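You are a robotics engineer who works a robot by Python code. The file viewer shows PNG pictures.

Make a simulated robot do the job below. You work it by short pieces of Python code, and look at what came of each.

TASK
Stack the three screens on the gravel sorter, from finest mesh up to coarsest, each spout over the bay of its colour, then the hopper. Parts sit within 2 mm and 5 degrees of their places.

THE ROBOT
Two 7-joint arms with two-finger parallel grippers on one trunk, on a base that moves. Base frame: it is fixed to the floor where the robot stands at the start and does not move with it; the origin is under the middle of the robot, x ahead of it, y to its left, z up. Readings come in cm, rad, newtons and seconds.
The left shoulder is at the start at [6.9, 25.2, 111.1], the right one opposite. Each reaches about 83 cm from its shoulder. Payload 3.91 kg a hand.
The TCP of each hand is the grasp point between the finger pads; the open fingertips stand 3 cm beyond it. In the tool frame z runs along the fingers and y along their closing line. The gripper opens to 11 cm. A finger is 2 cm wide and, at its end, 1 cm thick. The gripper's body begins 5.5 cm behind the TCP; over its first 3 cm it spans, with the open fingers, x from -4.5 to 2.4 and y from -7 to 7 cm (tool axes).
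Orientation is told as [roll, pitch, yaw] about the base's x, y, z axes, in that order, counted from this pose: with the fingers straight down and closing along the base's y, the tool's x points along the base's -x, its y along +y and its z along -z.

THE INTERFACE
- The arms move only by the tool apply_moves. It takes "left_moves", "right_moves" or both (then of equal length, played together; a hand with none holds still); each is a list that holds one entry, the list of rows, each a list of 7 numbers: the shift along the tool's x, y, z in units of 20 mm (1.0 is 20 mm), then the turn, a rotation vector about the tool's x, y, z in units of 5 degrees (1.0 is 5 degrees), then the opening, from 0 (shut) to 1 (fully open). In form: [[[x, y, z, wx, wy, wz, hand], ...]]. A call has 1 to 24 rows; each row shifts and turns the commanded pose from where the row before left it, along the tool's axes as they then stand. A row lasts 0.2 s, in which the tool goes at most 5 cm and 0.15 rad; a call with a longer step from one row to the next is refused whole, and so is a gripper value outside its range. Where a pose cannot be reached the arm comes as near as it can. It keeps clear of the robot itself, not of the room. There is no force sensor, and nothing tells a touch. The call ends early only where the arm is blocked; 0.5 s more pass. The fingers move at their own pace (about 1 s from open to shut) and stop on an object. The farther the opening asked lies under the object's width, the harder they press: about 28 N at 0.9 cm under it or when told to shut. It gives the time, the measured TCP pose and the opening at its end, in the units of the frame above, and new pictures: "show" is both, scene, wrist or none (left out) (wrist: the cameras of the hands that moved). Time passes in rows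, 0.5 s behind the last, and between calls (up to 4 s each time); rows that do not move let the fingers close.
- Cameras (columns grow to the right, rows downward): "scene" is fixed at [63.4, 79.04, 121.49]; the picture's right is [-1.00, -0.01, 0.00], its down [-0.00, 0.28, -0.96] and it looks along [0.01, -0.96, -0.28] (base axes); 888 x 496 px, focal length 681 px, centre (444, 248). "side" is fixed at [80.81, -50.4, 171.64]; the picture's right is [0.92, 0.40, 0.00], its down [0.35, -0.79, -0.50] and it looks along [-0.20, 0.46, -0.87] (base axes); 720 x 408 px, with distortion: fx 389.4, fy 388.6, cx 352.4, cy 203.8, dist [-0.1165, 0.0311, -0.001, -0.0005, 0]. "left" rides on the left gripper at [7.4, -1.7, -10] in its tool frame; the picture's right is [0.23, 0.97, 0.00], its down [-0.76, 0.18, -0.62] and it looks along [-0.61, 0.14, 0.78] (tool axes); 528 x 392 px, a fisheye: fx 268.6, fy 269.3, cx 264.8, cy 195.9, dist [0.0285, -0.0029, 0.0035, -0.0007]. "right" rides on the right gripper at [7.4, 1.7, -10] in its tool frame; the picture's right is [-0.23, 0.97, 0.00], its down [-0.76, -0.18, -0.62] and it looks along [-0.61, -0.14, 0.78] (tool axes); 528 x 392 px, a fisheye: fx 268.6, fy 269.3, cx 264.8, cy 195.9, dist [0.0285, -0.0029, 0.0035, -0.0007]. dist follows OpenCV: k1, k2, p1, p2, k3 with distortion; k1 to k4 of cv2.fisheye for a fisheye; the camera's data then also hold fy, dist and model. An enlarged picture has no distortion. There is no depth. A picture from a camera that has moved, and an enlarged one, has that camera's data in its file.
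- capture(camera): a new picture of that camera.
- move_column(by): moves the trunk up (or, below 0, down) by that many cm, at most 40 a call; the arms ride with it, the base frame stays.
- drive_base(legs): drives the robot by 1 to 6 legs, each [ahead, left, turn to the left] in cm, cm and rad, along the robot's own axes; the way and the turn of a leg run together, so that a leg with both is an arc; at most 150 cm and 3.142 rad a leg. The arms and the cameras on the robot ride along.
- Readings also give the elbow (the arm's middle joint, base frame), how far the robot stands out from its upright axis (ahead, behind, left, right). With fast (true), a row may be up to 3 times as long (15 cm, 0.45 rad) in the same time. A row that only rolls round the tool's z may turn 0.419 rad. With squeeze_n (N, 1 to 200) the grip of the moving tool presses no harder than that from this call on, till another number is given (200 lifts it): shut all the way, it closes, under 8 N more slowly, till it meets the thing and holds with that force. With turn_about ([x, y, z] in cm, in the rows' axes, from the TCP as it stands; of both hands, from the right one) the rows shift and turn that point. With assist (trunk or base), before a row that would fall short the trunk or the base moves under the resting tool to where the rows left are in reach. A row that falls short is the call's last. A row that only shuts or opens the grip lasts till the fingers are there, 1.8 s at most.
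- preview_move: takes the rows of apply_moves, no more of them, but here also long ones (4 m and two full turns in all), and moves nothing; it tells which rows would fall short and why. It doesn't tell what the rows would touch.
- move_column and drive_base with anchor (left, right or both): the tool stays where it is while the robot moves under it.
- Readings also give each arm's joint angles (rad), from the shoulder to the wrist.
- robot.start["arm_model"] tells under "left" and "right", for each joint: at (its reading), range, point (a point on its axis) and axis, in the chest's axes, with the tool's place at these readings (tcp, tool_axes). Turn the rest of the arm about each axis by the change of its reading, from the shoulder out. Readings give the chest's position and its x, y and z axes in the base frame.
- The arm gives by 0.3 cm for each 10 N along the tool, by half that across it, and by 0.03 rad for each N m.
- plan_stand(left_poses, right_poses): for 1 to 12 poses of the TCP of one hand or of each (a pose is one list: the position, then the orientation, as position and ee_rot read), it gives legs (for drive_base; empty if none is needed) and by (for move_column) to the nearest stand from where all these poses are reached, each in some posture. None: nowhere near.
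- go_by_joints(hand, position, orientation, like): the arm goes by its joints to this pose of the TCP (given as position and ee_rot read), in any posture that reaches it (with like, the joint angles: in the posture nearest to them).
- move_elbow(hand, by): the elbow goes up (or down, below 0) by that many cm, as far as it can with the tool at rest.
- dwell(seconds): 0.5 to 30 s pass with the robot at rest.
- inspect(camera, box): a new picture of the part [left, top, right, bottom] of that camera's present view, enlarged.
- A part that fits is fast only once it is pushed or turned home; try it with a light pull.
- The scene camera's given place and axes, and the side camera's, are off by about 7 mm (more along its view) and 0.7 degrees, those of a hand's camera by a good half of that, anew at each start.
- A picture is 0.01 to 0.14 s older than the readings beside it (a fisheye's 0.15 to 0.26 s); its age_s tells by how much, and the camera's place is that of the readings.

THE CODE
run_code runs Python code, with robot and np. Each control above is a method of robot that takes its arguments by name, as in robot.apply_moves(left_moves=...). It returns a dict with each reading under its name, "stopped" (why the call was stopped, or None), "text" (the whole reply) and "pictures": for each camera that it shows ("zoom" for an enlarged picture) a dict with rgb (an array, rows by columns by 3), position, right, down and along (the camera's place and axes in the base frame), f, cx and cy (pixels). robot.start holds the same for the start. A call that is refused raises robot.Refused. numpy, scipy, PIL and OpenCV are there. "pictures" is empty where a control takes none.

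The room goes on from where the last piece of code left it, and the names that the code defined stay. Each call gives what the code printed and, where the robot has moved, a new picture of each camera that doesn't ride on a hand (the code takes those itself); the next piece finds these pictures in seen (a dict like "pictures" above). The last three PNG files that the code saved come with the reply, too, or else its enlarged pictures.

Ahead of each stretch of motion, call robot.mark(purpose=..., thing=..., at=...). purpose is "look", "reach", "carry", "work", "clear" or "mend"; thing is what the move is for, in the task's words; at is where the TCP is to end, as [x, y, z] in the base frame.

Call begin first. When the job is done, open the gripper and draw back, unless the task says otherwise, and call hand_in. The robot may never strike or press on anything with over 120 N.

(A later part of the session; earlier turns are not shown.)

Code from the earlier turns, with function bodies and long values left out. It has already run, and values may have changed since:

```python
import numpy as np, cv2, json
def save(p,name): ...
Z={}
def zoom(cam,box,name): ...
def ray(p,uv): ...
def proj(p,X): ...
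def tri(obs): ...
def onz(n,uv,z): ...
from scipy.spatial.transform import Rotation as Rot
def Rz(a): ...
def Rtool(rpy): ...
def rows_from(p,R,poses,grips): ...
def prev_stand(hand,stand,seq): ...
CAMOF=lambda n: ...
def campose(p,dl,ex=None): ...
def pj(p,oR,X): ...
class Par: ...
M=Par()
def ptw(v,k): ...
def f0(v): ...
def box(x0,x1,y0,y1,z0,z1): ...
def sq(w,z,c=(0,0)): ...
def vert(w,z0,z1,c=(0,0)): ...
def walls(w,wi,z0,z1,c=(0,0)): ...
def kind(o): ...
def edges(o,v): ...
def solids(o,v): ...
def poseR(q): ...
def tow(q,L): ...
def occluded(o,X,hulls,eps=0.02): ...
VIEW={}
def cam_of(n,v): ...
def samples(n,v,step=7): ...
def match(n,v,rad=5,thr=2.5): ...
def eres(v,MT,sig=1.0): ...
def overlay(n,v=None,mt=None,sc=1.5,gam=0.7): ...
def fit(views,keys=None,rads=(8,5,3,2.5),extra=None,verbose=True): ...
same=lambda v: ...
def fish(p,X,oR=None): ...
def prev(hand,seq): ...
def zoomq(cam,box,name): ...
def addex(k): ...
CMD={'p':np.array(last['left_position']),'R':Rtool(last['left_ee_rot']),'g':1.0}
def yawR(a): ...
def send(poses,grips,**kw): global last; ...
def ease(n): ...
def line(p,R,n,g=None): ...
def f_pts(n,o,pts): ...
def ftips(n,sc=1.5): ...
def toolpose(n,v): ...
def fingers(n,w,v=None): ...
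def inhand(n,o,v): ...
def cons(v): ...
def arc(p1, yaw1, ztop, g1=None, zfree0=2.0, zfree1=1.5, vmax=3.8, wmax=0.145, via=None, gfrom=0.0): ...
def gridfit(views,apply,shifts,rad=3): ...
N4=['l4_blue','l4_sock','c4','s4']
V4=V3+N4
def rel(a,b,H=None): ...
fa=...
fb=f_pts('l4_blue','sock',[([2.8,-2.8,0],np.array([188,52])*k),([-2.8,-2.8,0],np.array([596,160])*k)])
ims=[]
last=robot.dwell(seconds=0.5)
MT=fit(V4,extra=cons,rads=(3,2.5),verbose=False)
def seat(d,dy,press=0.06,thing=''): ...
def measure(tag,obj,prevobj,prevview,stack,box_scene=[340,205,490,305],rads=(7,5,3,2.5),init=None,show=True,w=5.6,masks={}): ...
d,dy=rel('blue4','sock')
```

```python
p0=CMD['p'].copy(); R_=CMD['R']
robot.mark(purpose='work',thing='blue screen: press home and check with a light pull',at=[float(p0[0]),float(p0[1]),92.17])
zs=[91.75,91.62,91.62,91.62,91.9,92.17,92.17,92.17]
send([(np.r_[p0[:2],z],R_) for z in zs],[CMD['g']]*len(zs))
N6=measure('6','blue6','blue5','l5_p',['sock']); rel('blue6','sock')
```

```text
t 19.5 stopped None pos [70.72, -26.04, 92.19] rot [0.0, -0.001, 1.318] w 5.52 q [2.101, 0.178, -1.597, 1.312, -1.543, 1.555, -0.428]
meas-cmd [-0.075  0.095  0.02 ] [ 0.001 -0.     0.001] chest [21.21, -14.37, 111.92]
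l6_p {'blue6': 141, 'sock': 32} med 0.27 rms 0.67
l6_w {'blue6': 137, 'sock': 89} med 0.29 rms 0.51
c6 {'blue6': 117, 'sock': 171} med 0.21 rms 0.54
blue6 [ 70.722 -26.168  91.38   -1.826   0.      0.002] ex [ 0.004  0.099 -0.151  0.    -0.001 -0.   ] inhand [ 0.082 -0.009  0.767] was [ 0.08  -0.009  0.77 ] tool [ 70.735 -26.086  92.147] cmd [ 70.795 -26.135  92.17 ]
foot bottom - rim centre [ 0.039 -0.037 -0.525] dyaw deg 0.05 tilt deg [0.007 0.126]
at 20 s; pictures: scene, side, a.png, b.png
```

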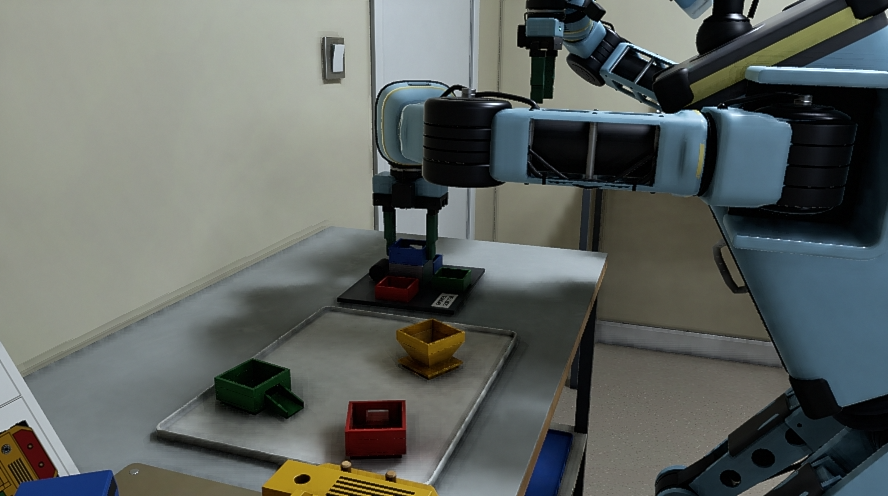

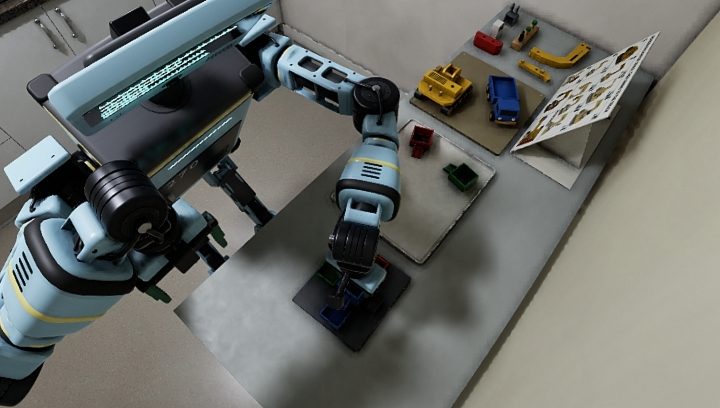

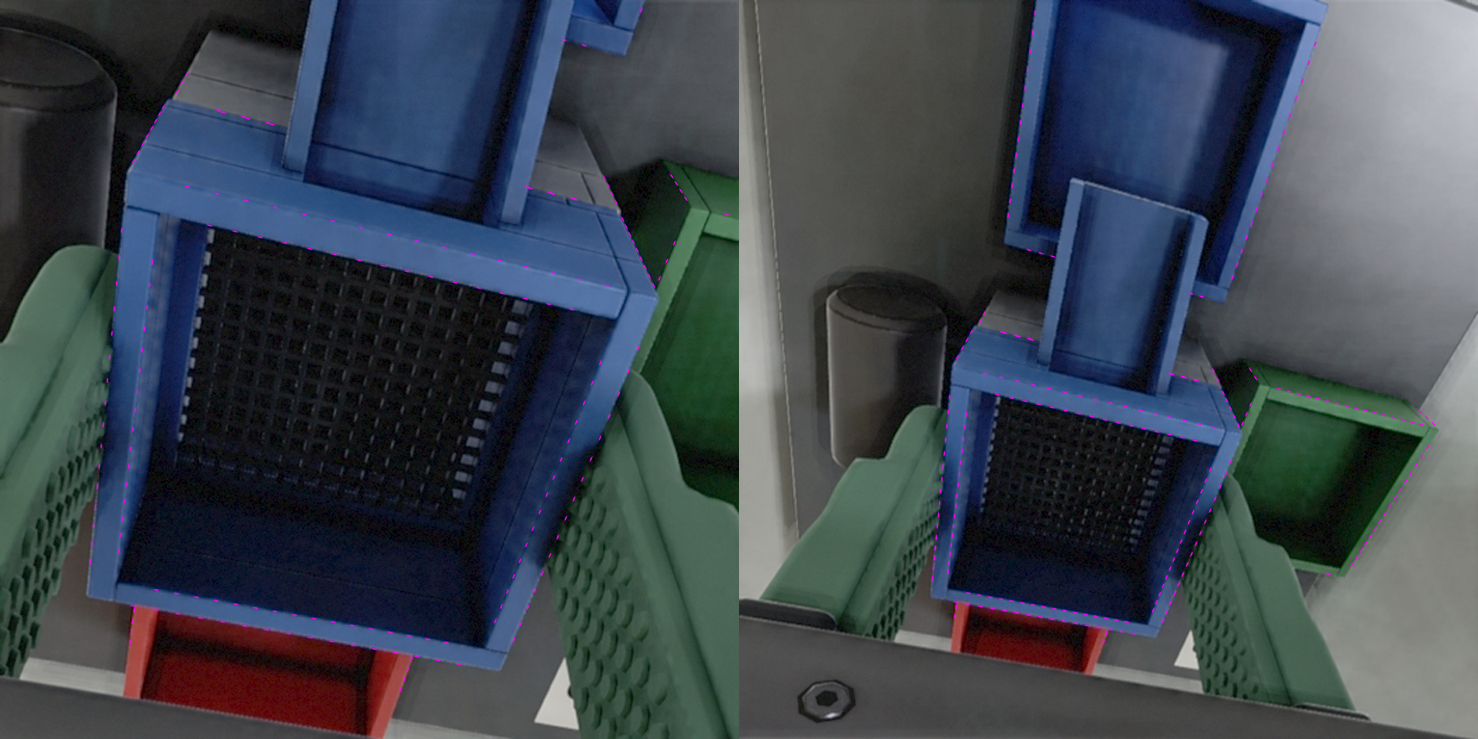

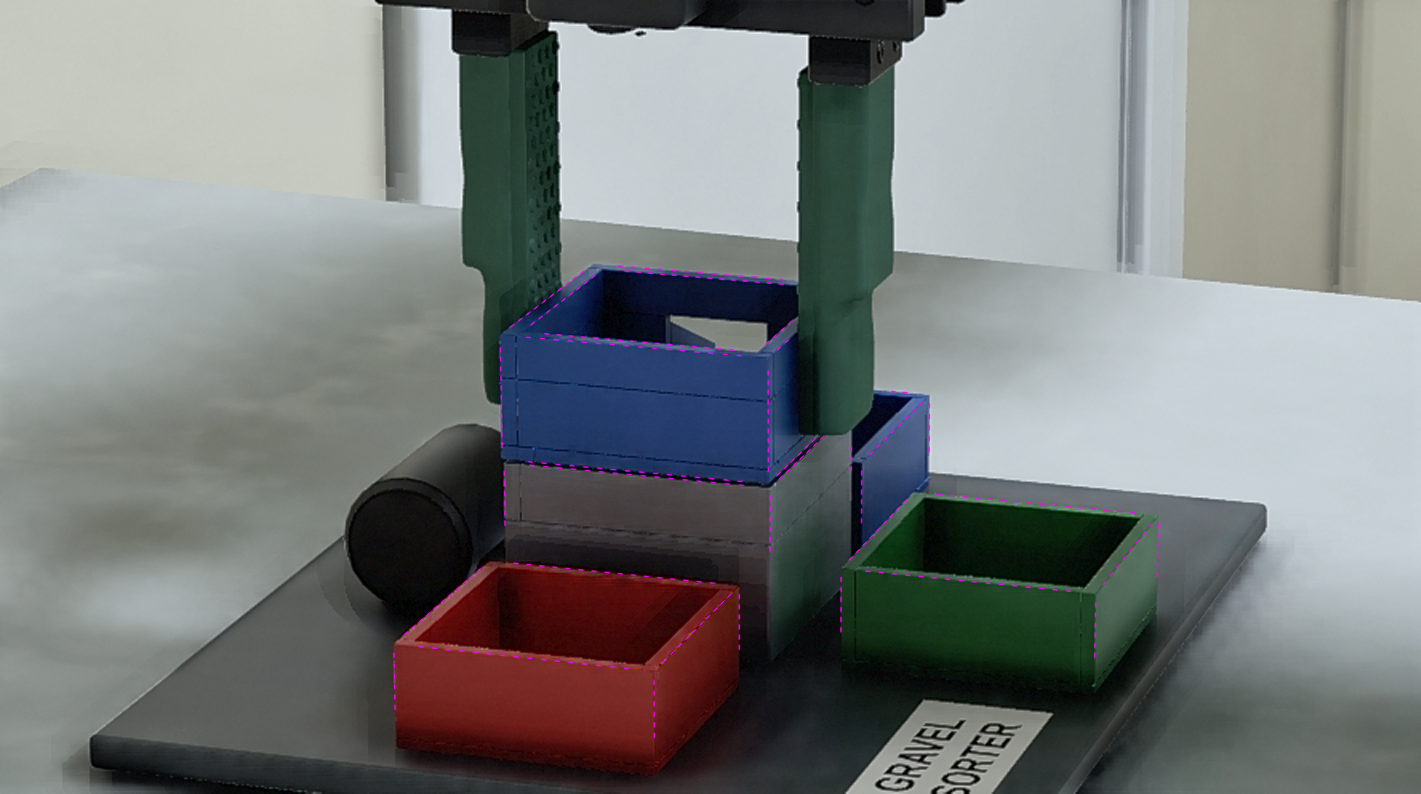

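```python
robot.mark(purpose='work',thing='blue screen: check with a light pull',at=[float(p0[0]),float(p0[1]),92.37])
zs=[92.27,92.37,92.37,92.37]
send([(np.r_[p0[:2],z],R_) for z in zs],[CMD['g']]*len(zs))
N7=measure('7','blue7','blue6','l6_p',['sock'],show=False); rel('blue7','sock'); save(Z['c7'],'a.png')
```

```text
t 20.4 stopped None pos [70.73, -26.22, 92.22] rot [0.002, -0.001, 1.318] w 5.52 q [2.103, 0.176, -1.595, 1.307, -1.541, 1.559, -0.429]
meas-cmd [-0.065 -0.085 -0.15 ] [0.001 0.002 0.001] chest [21.2, -14.35, 111.93]
l7_p {'blue7': 131, 'sock': 30} med 0.21 rms 0.62
l7_w {'blue7': 127, 'sock': 87} med 0.28 rms 0.53
c7 {'blue7': 114, 'sock': 179} med 0.18 rms 0.38
blue7 [ 70.71  -26.181  91.555  -1.825   0.002   0.003] ex [ 0.11  -0.024 -0.026  0.    -0.    -0.   ] inhand [ 0.079 -0.009  0.772] was [ 0.082 -0.009  0.767] tool [ 70.722 -26.102  92.327] cmd [ 70.795 -26.135  92.37 ]
foot bottom - rim centre [ 0.025 -0.045 -0.35 ] dyaw deg 0.08 tilt deg [0.087 0.147]
at 20 s; pictures: scene, side, a.png
```

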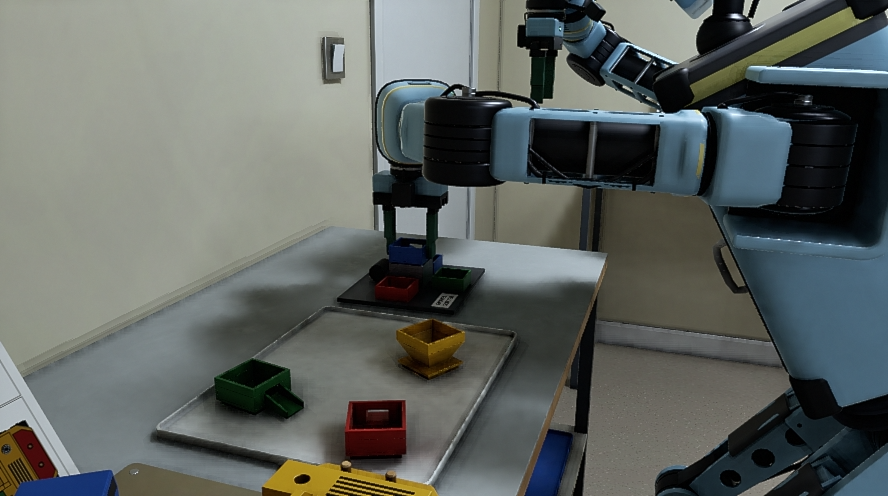

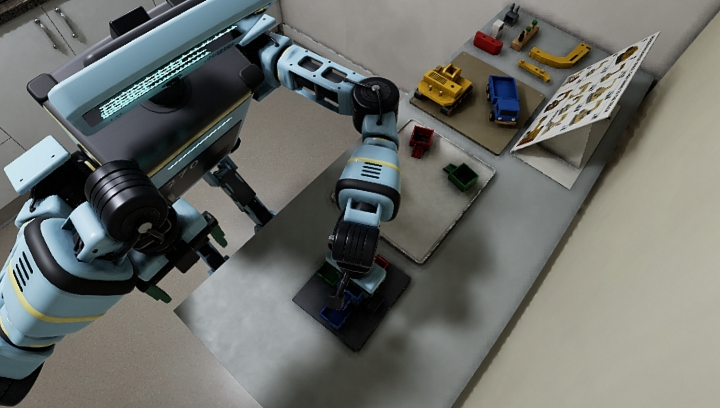

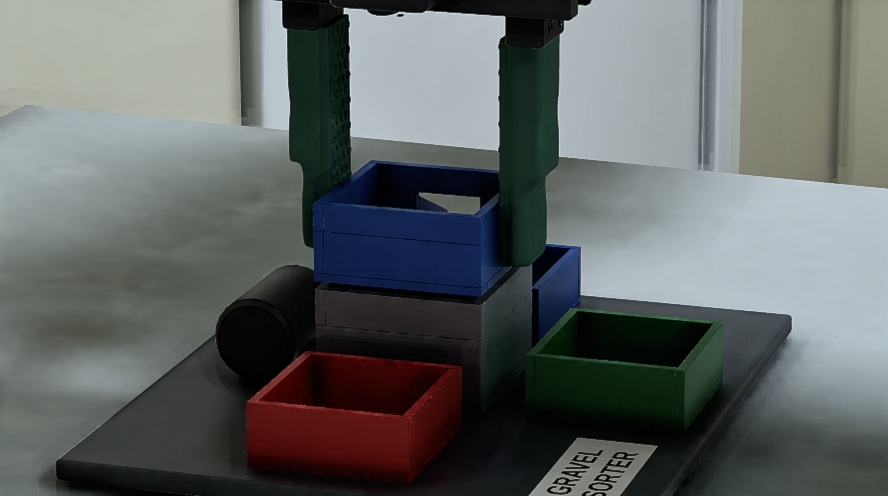

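```python
p0[:2]+=[-.03,.03]
robot.mark(purpose='work',thing='blue screen: lift clear, press home, light pull',at=[float(p0[0]),float(p0[1]),92.3])
zs=[92.65,92.9,92.9,92.6,92.3,92.0,91.6,91.25,91.25,91.25]
send([(np.r_[p0[:2],z],R_) for z in zs],[CMD['g']]*len(zs),squeeze_n=28)
N8=measure('8','blue8','blue7','l7_p',['sock'],show=False); rel('blue8','sock'); save(Z['c8'],'a.png')
```

```text
t 22.5 stopped None pos [70.76, -26.12, 92.64] rot [-0.018, 0.001, 1.316] w 5.55 q [2.107, 0.178, -1.593, 1.316, -1.553, 1.552, -0.426]
meas-cmd [-0.005 -0.015  1.39 ] [-0.005 -0.017 -0.001] chest [21.11, -14.39, 111.91]
l8_p {'sock': 31, 'blue8': 135} med 0.24 rms 0.68
l8_w {'sock': 90, 'blue8': 132} med 0.27 rms 0.50
c8 {'sock': 195, 'blue8': 143} med 0.19 rms 0.53
blue8 [ 70.798 -26.233  91.965  -1.826  -0.006  -0.019] ex [-0.052  0.073 -0.039  0.001  0.001 -0.   ] inhand [ 0.079 -0.004  0.765] was [ 0.079 -0.009  0.772] tool [ 70.8  -26.15  92.73] cmd [ 70.765 -26.105  91.25 ]
foot bottom - rim centre [ 0.183 -0.123  0.061] dyaw deg 0.01 tilt deg [-0.366 -1.105]
at 23 s; pictures: scene, side, a.png
```

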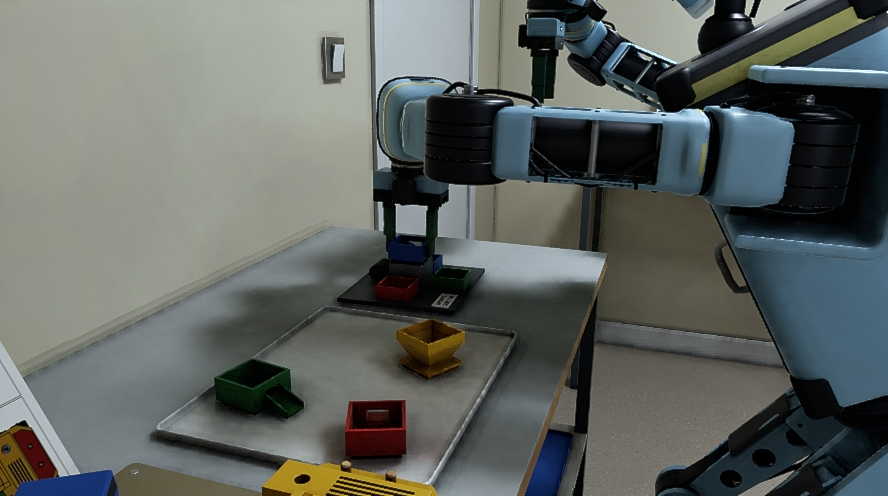

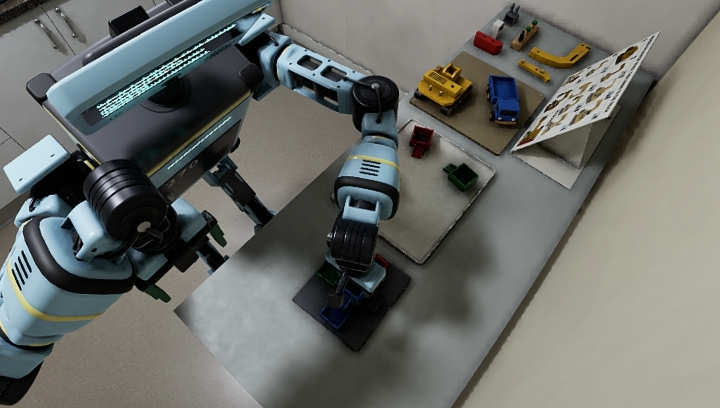

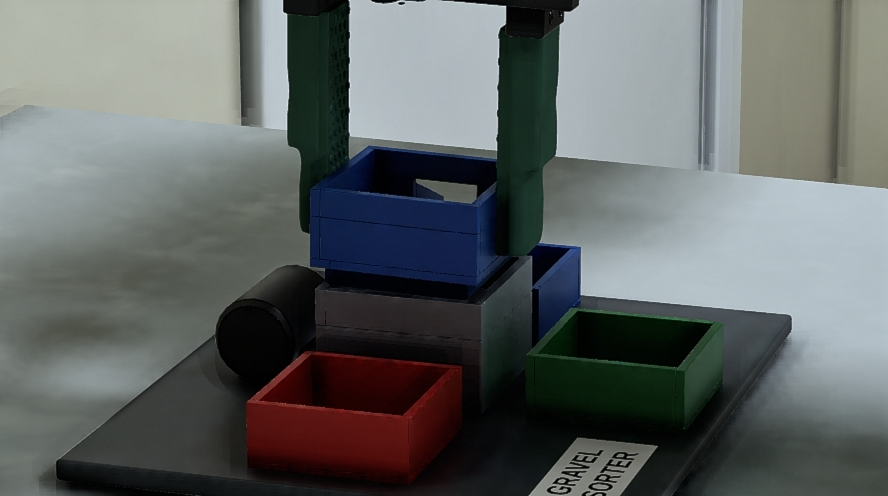

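```python
robot.mark(purpose='mend',thing='blue screen caught on the rim: unload and realign',at=[float(p0[0]-.06),float(p0[1]+.04),92.9])
pp=p0.copy()
ps=[(np.r_[pp[:2],z],R_) for z in [91.9,92.5,92.85]]+[(np.r_[pp[:2]+[-.06,.04],92.92],R_)]*4
send(ps,[CMD['g']]*len(ps))
N9=measure('9','blue9','blue8','l8_p',['sock'],show=False); rel('blue9','sock'); save(overlay('c9',sc=1.6),'a.png')
```

```text
t 24.0 stopped None pos [70.72, -26.2, 93.08] rot [0.003, -0.001, 1.319] w 5.55 q [2.112, 0.175, -1.587, 1.306, -1.536, 1.571, -0.431]
meas-cmd [ 0.015 -0.135  0.16 ] [0.002 0.003 0.002] chest [21.31, -14.4, 111.87]
l9_p {'blue9': 135, 'sock': 27} med 0.24 rms 0.68
l9_w {'blue9': 130, 'sock': 87} med 0.23 rms 0.52
c9 {'blue9': 143, 'sock': 196} med 0.24 rms 0.60
blue9 [ 70.742 -26.232  92.304  -1.825   0.     -0.001] ex [ 0.034  0.014 -0.034  0.001 -0.001  0.001] inhand [ 0.081 -0.007  0.756] was [ 0.079 -0.004  0.765] tool [ 70.757 -26.152  93.06 ] cmd [ 70.705 -26.065  92.92 ]
foot bottom - rim centre [ 0.068 -0.1    0.4  ] dyaw deg 0.06 tilt deg [ 0.015 -0.039]
at 24 s; pictures: scene, side, a.png
```

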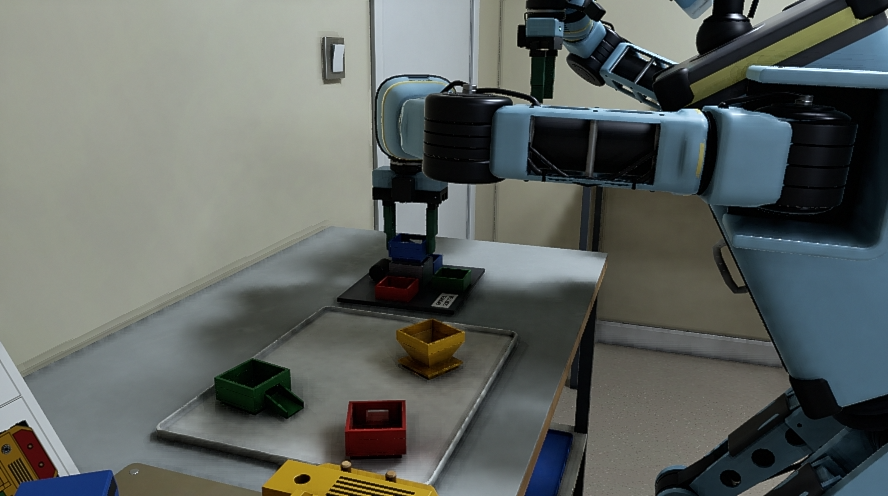

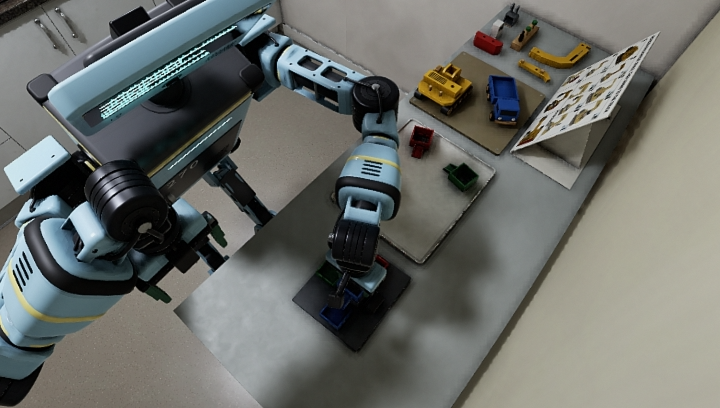

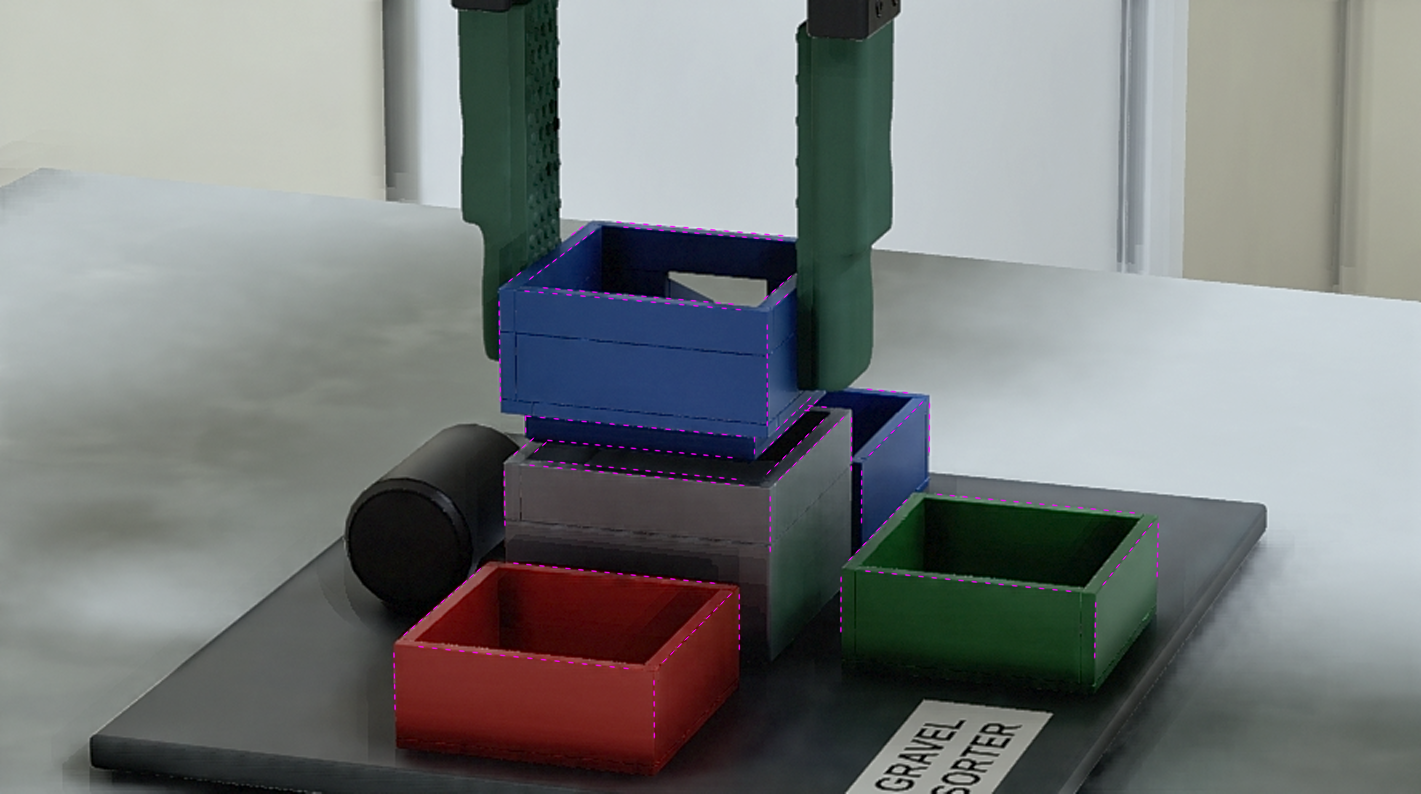

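```python
def nudge(dx,dy,dz,dyaw=0,n=2,hold=2):
    p0=CMD['p'].copy(); y0=CMD['yaw']
    ps=[(p0+[dx,dy,dz*(i+1)/n],yawR(y0+dyaw)) for i in range(n)]; ps+=[ps[-1]]*hold
    send(ps,[CMD['g']]*len(ps)); CMD['yaw']=y0+dyaw
robot.mark(purpose='mend',thing='blue screen: set it back in the socket',at=[70.64,-25.97,92.0])
nudge(-.068,.10,-.27)
N10=measure('10','blue10','blue9','l9_p',['sock'],show=False); rel('blue10','sock')
```

```text
t 24.9 stopped None pos [70.6, -25.99, 92.69] rot [0.003, -0.001, 1.319] w 5.55 q [2.107, 0.183, -1.59, 1.318, -1.538, 1.566, -0.426]
meas-cmd [-0.037 -0.025  0.04 ] [0.002 0.003 0.002] chest [21.3, -14.41, 111.87]
l10_p {'blue10': 135, 'sock': 29} med 0.26 rms 0.71
l10_w {'blue10': 132, 'sock': 88} med 0.26 rms 0.52
c10 {'blue10': 146, 'sock': 188} med 0.21 rms 0.46
blue10 [ 70.65  -25.999  91.995  -1.825   0.001  -0.002] ex [ 0.025  0.179 -0.043  0.002 -0.     0.001] inhand [ 0.078 -0.004  0.76 ] was [ 0.081 -0.007  0.756] tool [ 70.667 -25.923  92.755] cmd [ 70.637 -25.965  92.65 ]
foot bottom - rim centre [-0.019  0.134  0.09 ] dyaw deg 0.09 tilt deg [ 0.033 -0.129]
at 25 s; pictures: scene, side, 117_zoom.png, 118_zoom.png, 119_zoom.png
```

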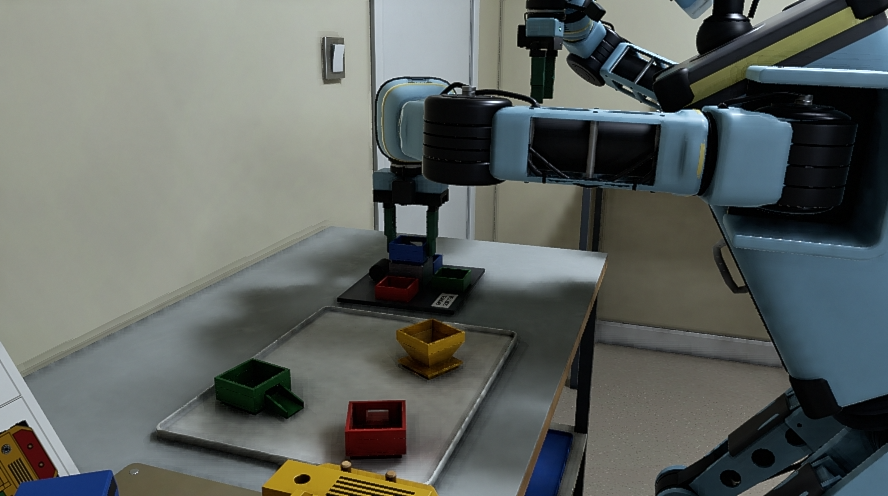

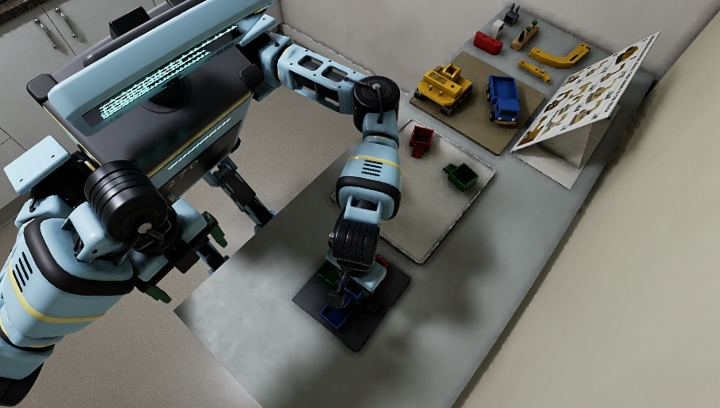

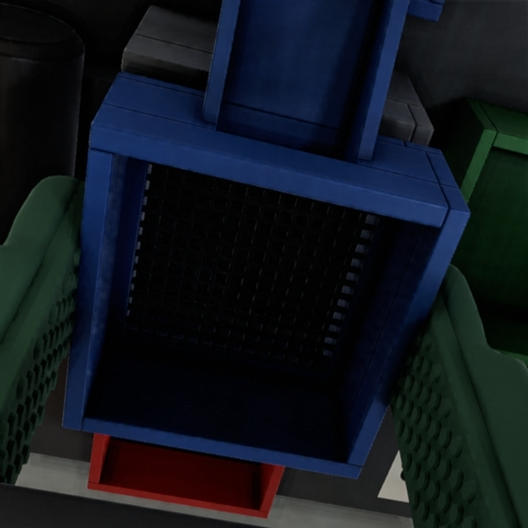

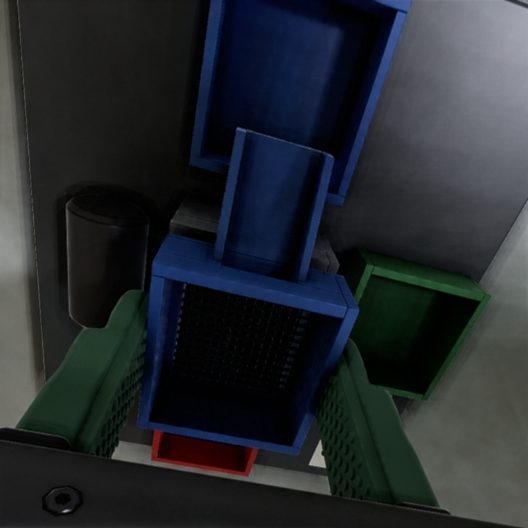

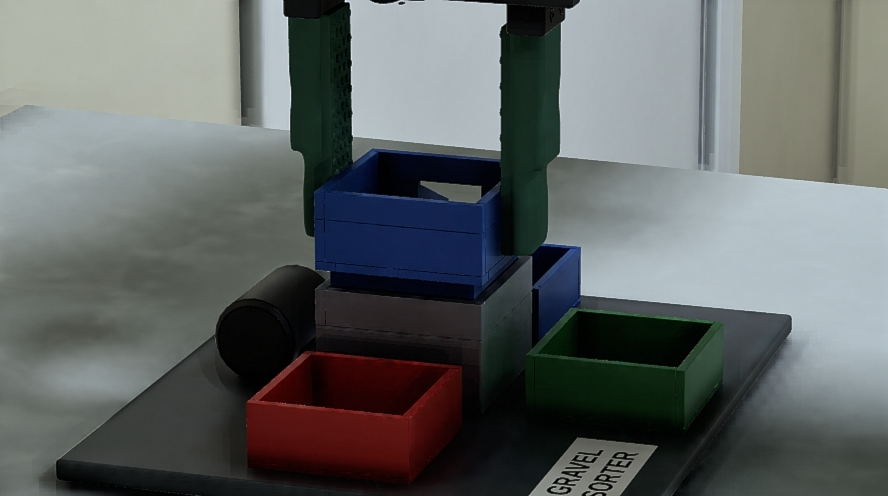

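```python
def enter(dx,dy,dz,dyaw=0):
    p0=CMD['p'].copy(); y=CMD['yaw']+dyaw
    ps=[(p0+[dx,dy,dz*f],yawR(y)) for f in [0,0.1,.4,.7,1,1,1]]
    send(ps,[CMD['g']]*len(ps)); CMD['yaw']=y
enter(.015,-.12,-.33)
N11=measure('11','blue11','blue10','l10_p',['sock'],show=False); rel('blue11','sock'); save(Z['c11'],'a.png')
```

```text
t 26.4 stopped None pos [70.71, -26.23, 92.18] rot [0.003, -0.001, 1.317] w 5.55 q [2.101, 0.176, -1.593, 1.311, -1.543, 1.56, -0.428]
meas-cmd [ 0.058 -0.145 -0.14 ] [ 0.002  0.003 -0.   ] chest [21.3, -14.39, 111.87]
l11_p {'blue11': 135, 'sock': 29} med 0.25 rms 0.70
l11_w {'blue11': 128, 'sock': 90} med 0.24 rms 0.54
c11 {'blue11': 114, 'sock': 179} med 0.21 rms 0.39
blue11 [ 70.699 -26.144  91.559  -1.824   0.     -0.002] ex [ 0.044  0.02  -0.116  0.001 -0.001  0.001] inhand [ 0.078 -0.004  0.759] was [ 0.078 -0.004  0.76 ] tool [ 70.715 -26.068  92.317] cmd [ 70.652 -26.085  92.32 ]
foot bottom - rim centre [ 0.028 -0.012 -0.346] dyaw deg 0.16 tilt deg [ 0.028 -0.097]
at 26 s; pictures: scene, side, a.png
```

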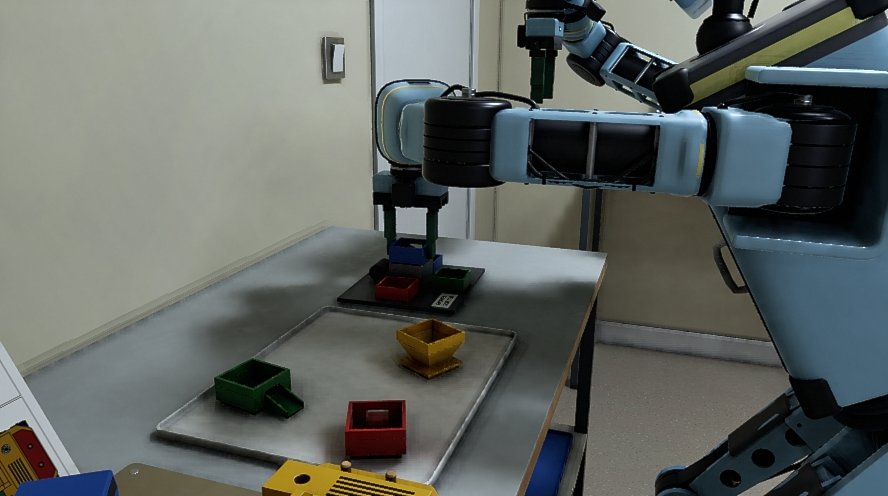

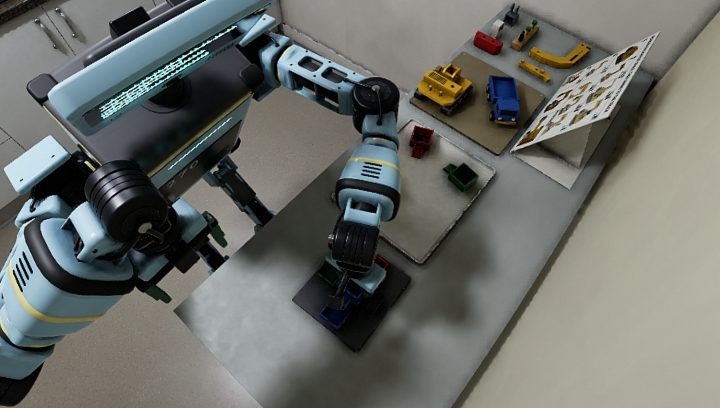

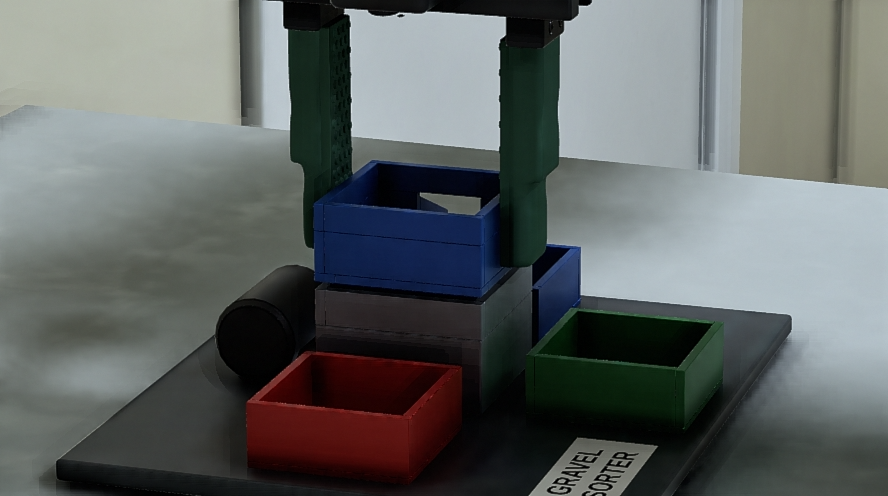

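```python
p0=CMD['p'].copy(); R_=CMD['R']
robot.mark(purpose='work',thing='blue screen: press home and check with a light pull',at=[float(p0[0]),float(p0[1]),92.27])
zs=[92.05,91.7,91.38,91.38,91.38,91.7,92.0,92.15,92.27,92.27,92.27]
send([(np.r_[p0[:2],z],R_) for z in zs],[CMD['g']]*len(zs))
N12=measure('12','blue12','blue11','l11_p',['sock'],show=False); rel('blue12','sock'); save(Z['c12'],'a.png')
```

```text
t 28.7 stopped None pos [70.71, -26.22, 92.13] rot [0.003, -0.001, 1.319] w 5.55 q [2.1, 0.178, -1.592, 1.312, -1.545, 1.56, -0.428]
meas-cmd [ 0.058 -0.135 -0.14 ] [0.002 0.003 0.002] chest [21.31, -14.39, 111.87]
l12_p {'blue12': 133, 'sock': 30} med 0.21 rms 0.63
l12_w {'blue12': 130, 'sock': 89} med 0.27 rms 0.57
c12 {'blue12': 113, 'sock': 178} med 0.20 rms 0.40
blue12 [ 70.659 -26.147  91.534  -1.825  -0.001  -0.002] ex [ 0.01   0.006 -0.09   0.     0.     0.   ] inhand [ 0.08  -0.006  0.755] was [ 0.078 -0.004  0.759] tool [ 70.674 -26.068  92.289] cmd [ 70.652 -26.085  92.27 ]
foot bottom - rim centre [-0.011 -0.02  -0.37 ] dyaw deg 0.06 tilt deg [-0.058 -0.115]
at 29 s; pictures: scene, side, a.png
```

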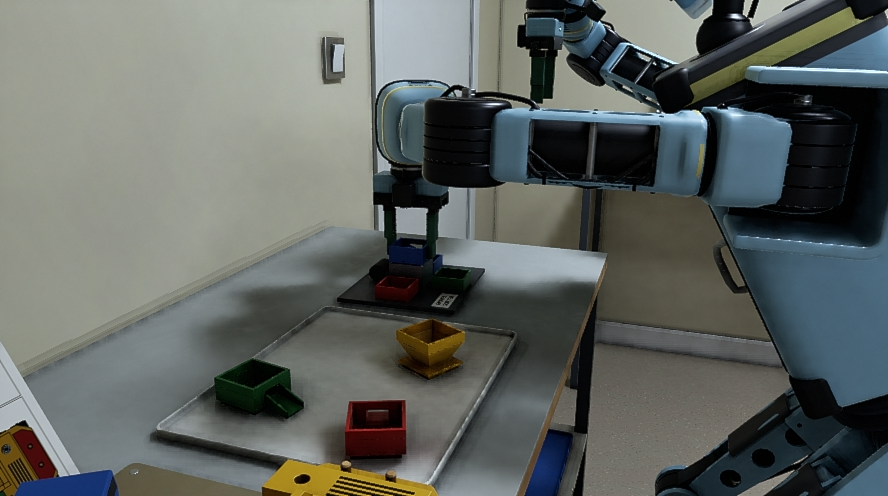

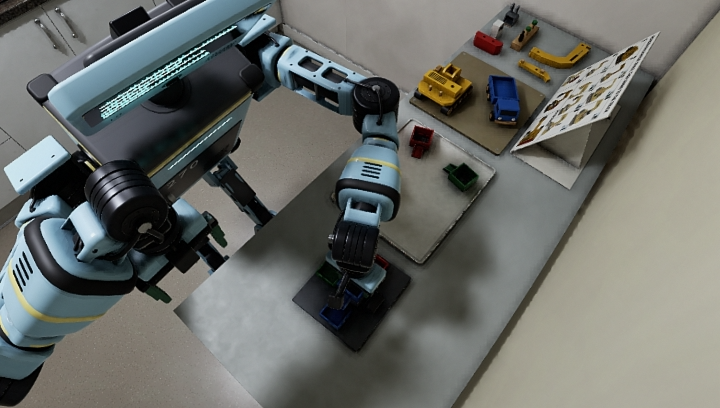

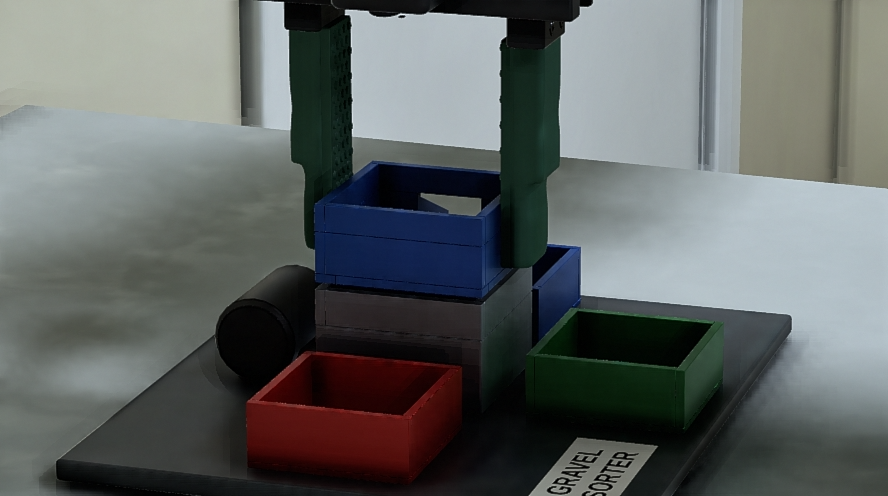

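```python
robot.mark(purpose='carry',thing='blue screen (finest mesh)',at=[float(p0[0]),float(p0[1]),91.98])
send([(np.r_[p0[:2],z],R_) for z in [92.1,91.98]],[CMD['g']]*2)
robot.mark(purpose='clear',thing='blue screen (finest mesh)',at=[float(p0[0]),float(p0[1]),91.98])
send([(CMD['p'].copy(),R_)],[0.70])
rd=M.v['red']; yaw1=rd[3]+np.pi; tgt=np.r_[rd[:2]+.08*np.array([np.cos(yaw1),np.sin(yaw1)])*0,88.62]
ps,gs,Q=arc(tgt,yaw1,97.0,zfree0=3.0,zfree1=4.0,vmax=4.2); ps+=[ps[-1]]*2; gs+=[gs[-1]]*2; print(len(ps)); print(Q)
print(robot.preview_move(left_moves=[rows_from(CMD['p'],CMD['R'],ps,gs)])['text'])
robot.mark(purpose='reach',thing='red screen (medium mesh)',at=[float(x) for x in tgt])
send(ps,gs); CMD['yaw']=yaw1
p=robot.capture(camera='left')['pictures']['left']; save(p,'a.png')
zoomq('scene',[340,205,490,305],'c13'); save(Z['c13'],'b.png')
```

```text
t 29.4 stopped None pos [70.74, -26.1, 92.16] rot [0.003, -0.003, 1.319] w 5.55 q [2.098, 0.175, -1.593, 1.307, -1.546, 1.56, -0.429]
meas-cmd [ 0.088 -0.015  0.18 ] [0.004 0.002 0.002] chest [21.31, -14.38, 111.87]
t 29.9 stopped None pos [70.58, -26.13, 92.05] rot [0.003, -0.003, 1.317] w 7.73 q [2.096, 0.175, -1.595, 1.307, -1.548, 1.559, -0.429]
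meas-cmd [-0.072 -0.045  0.07 ] [ 0.004  0.002 -0.   ] chest [21.31, -14.4, 111.87]
19
[[ 70.652 -26.085  93.079   1.317]
 [ 70.652 -26.049  95.276   1.317]
 [ 70.667 -22.933  96.847   1.34 ]
 [ 70.686 -18.744  97.      1.37 ]
 [ 70.705 -14.549  97.      1.4  ]
 [ 70.724 -10.354  97.      1.431]
 [ 70.743  -6.159  97.      1.461]
 [ 70.762  -1.964  97.      1.491]
 [ 70.782   2.231  97.      1.521]
 [ 70.801   6.426  97.      1.552]
 [ 70.82   10.621  97.      1.582]
 [ 70.839  14.816  97.      1.612]
 [ 70.858  18.913  96.291   1.642]
 [ 70.867  20.846  94.113   1.656]
 [ 70.867  21.061  91.916   1.657]
 [ 70.867  21.061  89.719   1.657]
 [ 70.867  21.061  88.62    1.657]]
every row is in reach
t 33.9 stopped None pos [70.95, 21.14, 88.49] rot [0.001, -0.003, 1.658] w 7.73 q [2.014, 1.421, -1.6, 1.862, -1.609, 1.485, -0.775]
meas-cmd [ 0.083  0.079 -0.13 ] [0.003 0.001 0.001] chest [21.31, -14.4, 111.85]
at 34 s; pictures: scene, side, a.png, b.png
```

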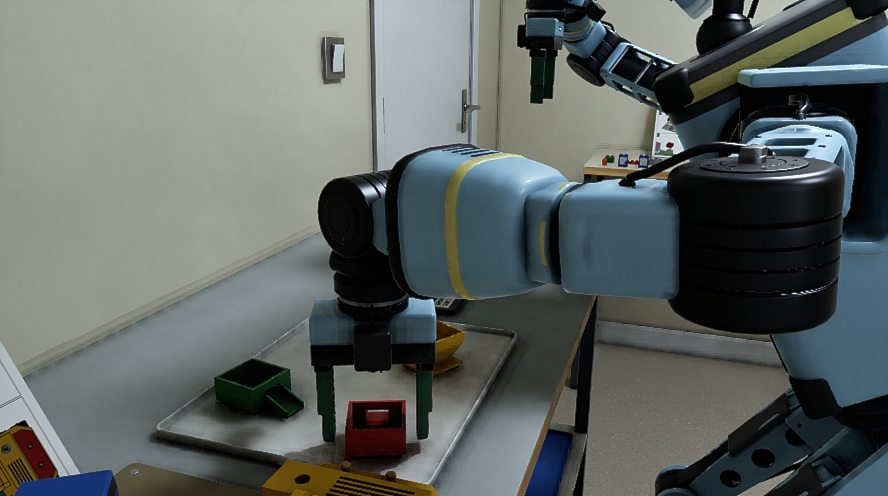

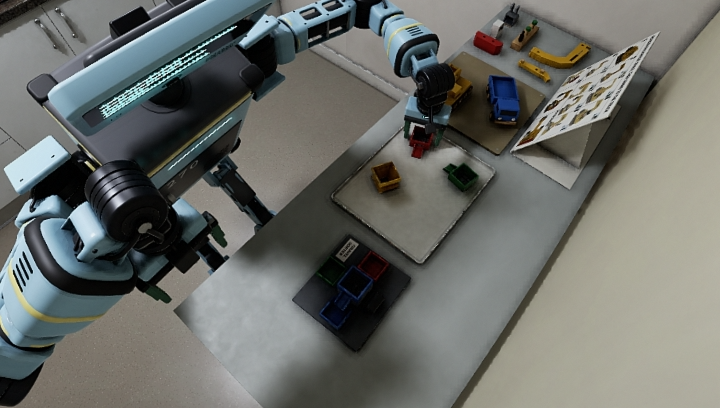

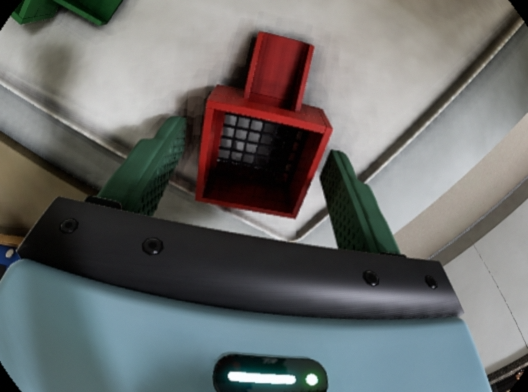

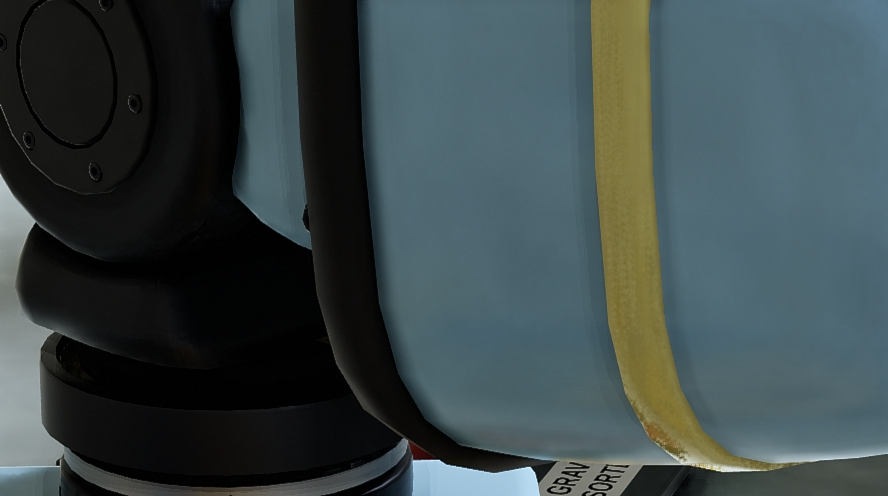

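```python
send([(CMD['p'].copy(),CMD['R'])],[0.4],squeeze_n=20)
addex('eL14'); zoomq('left',[180,70,345,235],'l14_p'); zoomq('scene',[310,380,450,470],'c14')
M.add('red14',np.r_[M.v['red'],0,0],[1,1,1,.1,.02,.02])
VIEW['l14_p']=dict(objs=['red14'],ex='eL14'); F=fingers('l14_p',5.6); VIEW['l14_p']['extra']=F; VIEW['c14']=dict(objs=['red14'],extra=F)
fit(['l14_p','c14'],keys=['eL14','red14'],rads=(9,6,4,3)); print(M.v['red14'],M.v['eL14'],inhand('l14_p','red14',M.v))
M.add('blueF',[70.67,-26.14,91.33,-1.825,0,0],[1,1,1,.1,.003,.003])
zoomq('side',[310,255,395,335],'s14'); VIEW['s14']=dict(objs=['blueF','sock'])
fit(['s14'],keys=['blueF'],rads=(4,3,2.5),extra=lambda v:np.array([(v['blueF'][2]-v['sock'][2]-2.6)/.005])); rel('blueF','sock')
save(np.hstack([overlay('l14_p',sc=1.),cv2.resize(overlay('c14',sc=1),(945,528))]),'a.png'); save(overlay('s14',sc=1.6),'b.png')
```

```text
t 35.5 stopped None pos [70.95, 21.17, 88.51] rot [-0.001, -0.003, 1.659] w 5.56 q [2.014, 1.421, -1.6, 1.862, -1.609, 1.485, -0.777]
meas-cmd [ 0.083  0.109 -0.11 ] [ 0.003 -0.001  0.002] chest [21.31, -14.39, 111.85]
l14_p {'red14': 138} med 0.47 rms 0.95
c14 {'red14': 221} med 0.41 rms 0.73
[70.93  21.112 87.847 -1.486  0.001  0.004] [ 0.006  0.039 -0.053  0.001  0.    -0.001] (array([ 0.189, -0.015,  0.752]), array([[ 1.   ,  0.003, -0.   ],
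       [ 0.003, -1.   , -0.004],
       [-0.   ,  0.004, -1.   ]]))
s14 {'blueF': 155, 'sock': 182} med 0.16 rms 0.26
foot bottom - rim centre [ 0.022 -0.039 -0.58 ] dyaw deg 0.03 tilt deg [ 0.003 -0.088]
at 36 s; pictures: scene, side, a.png, b.png
```

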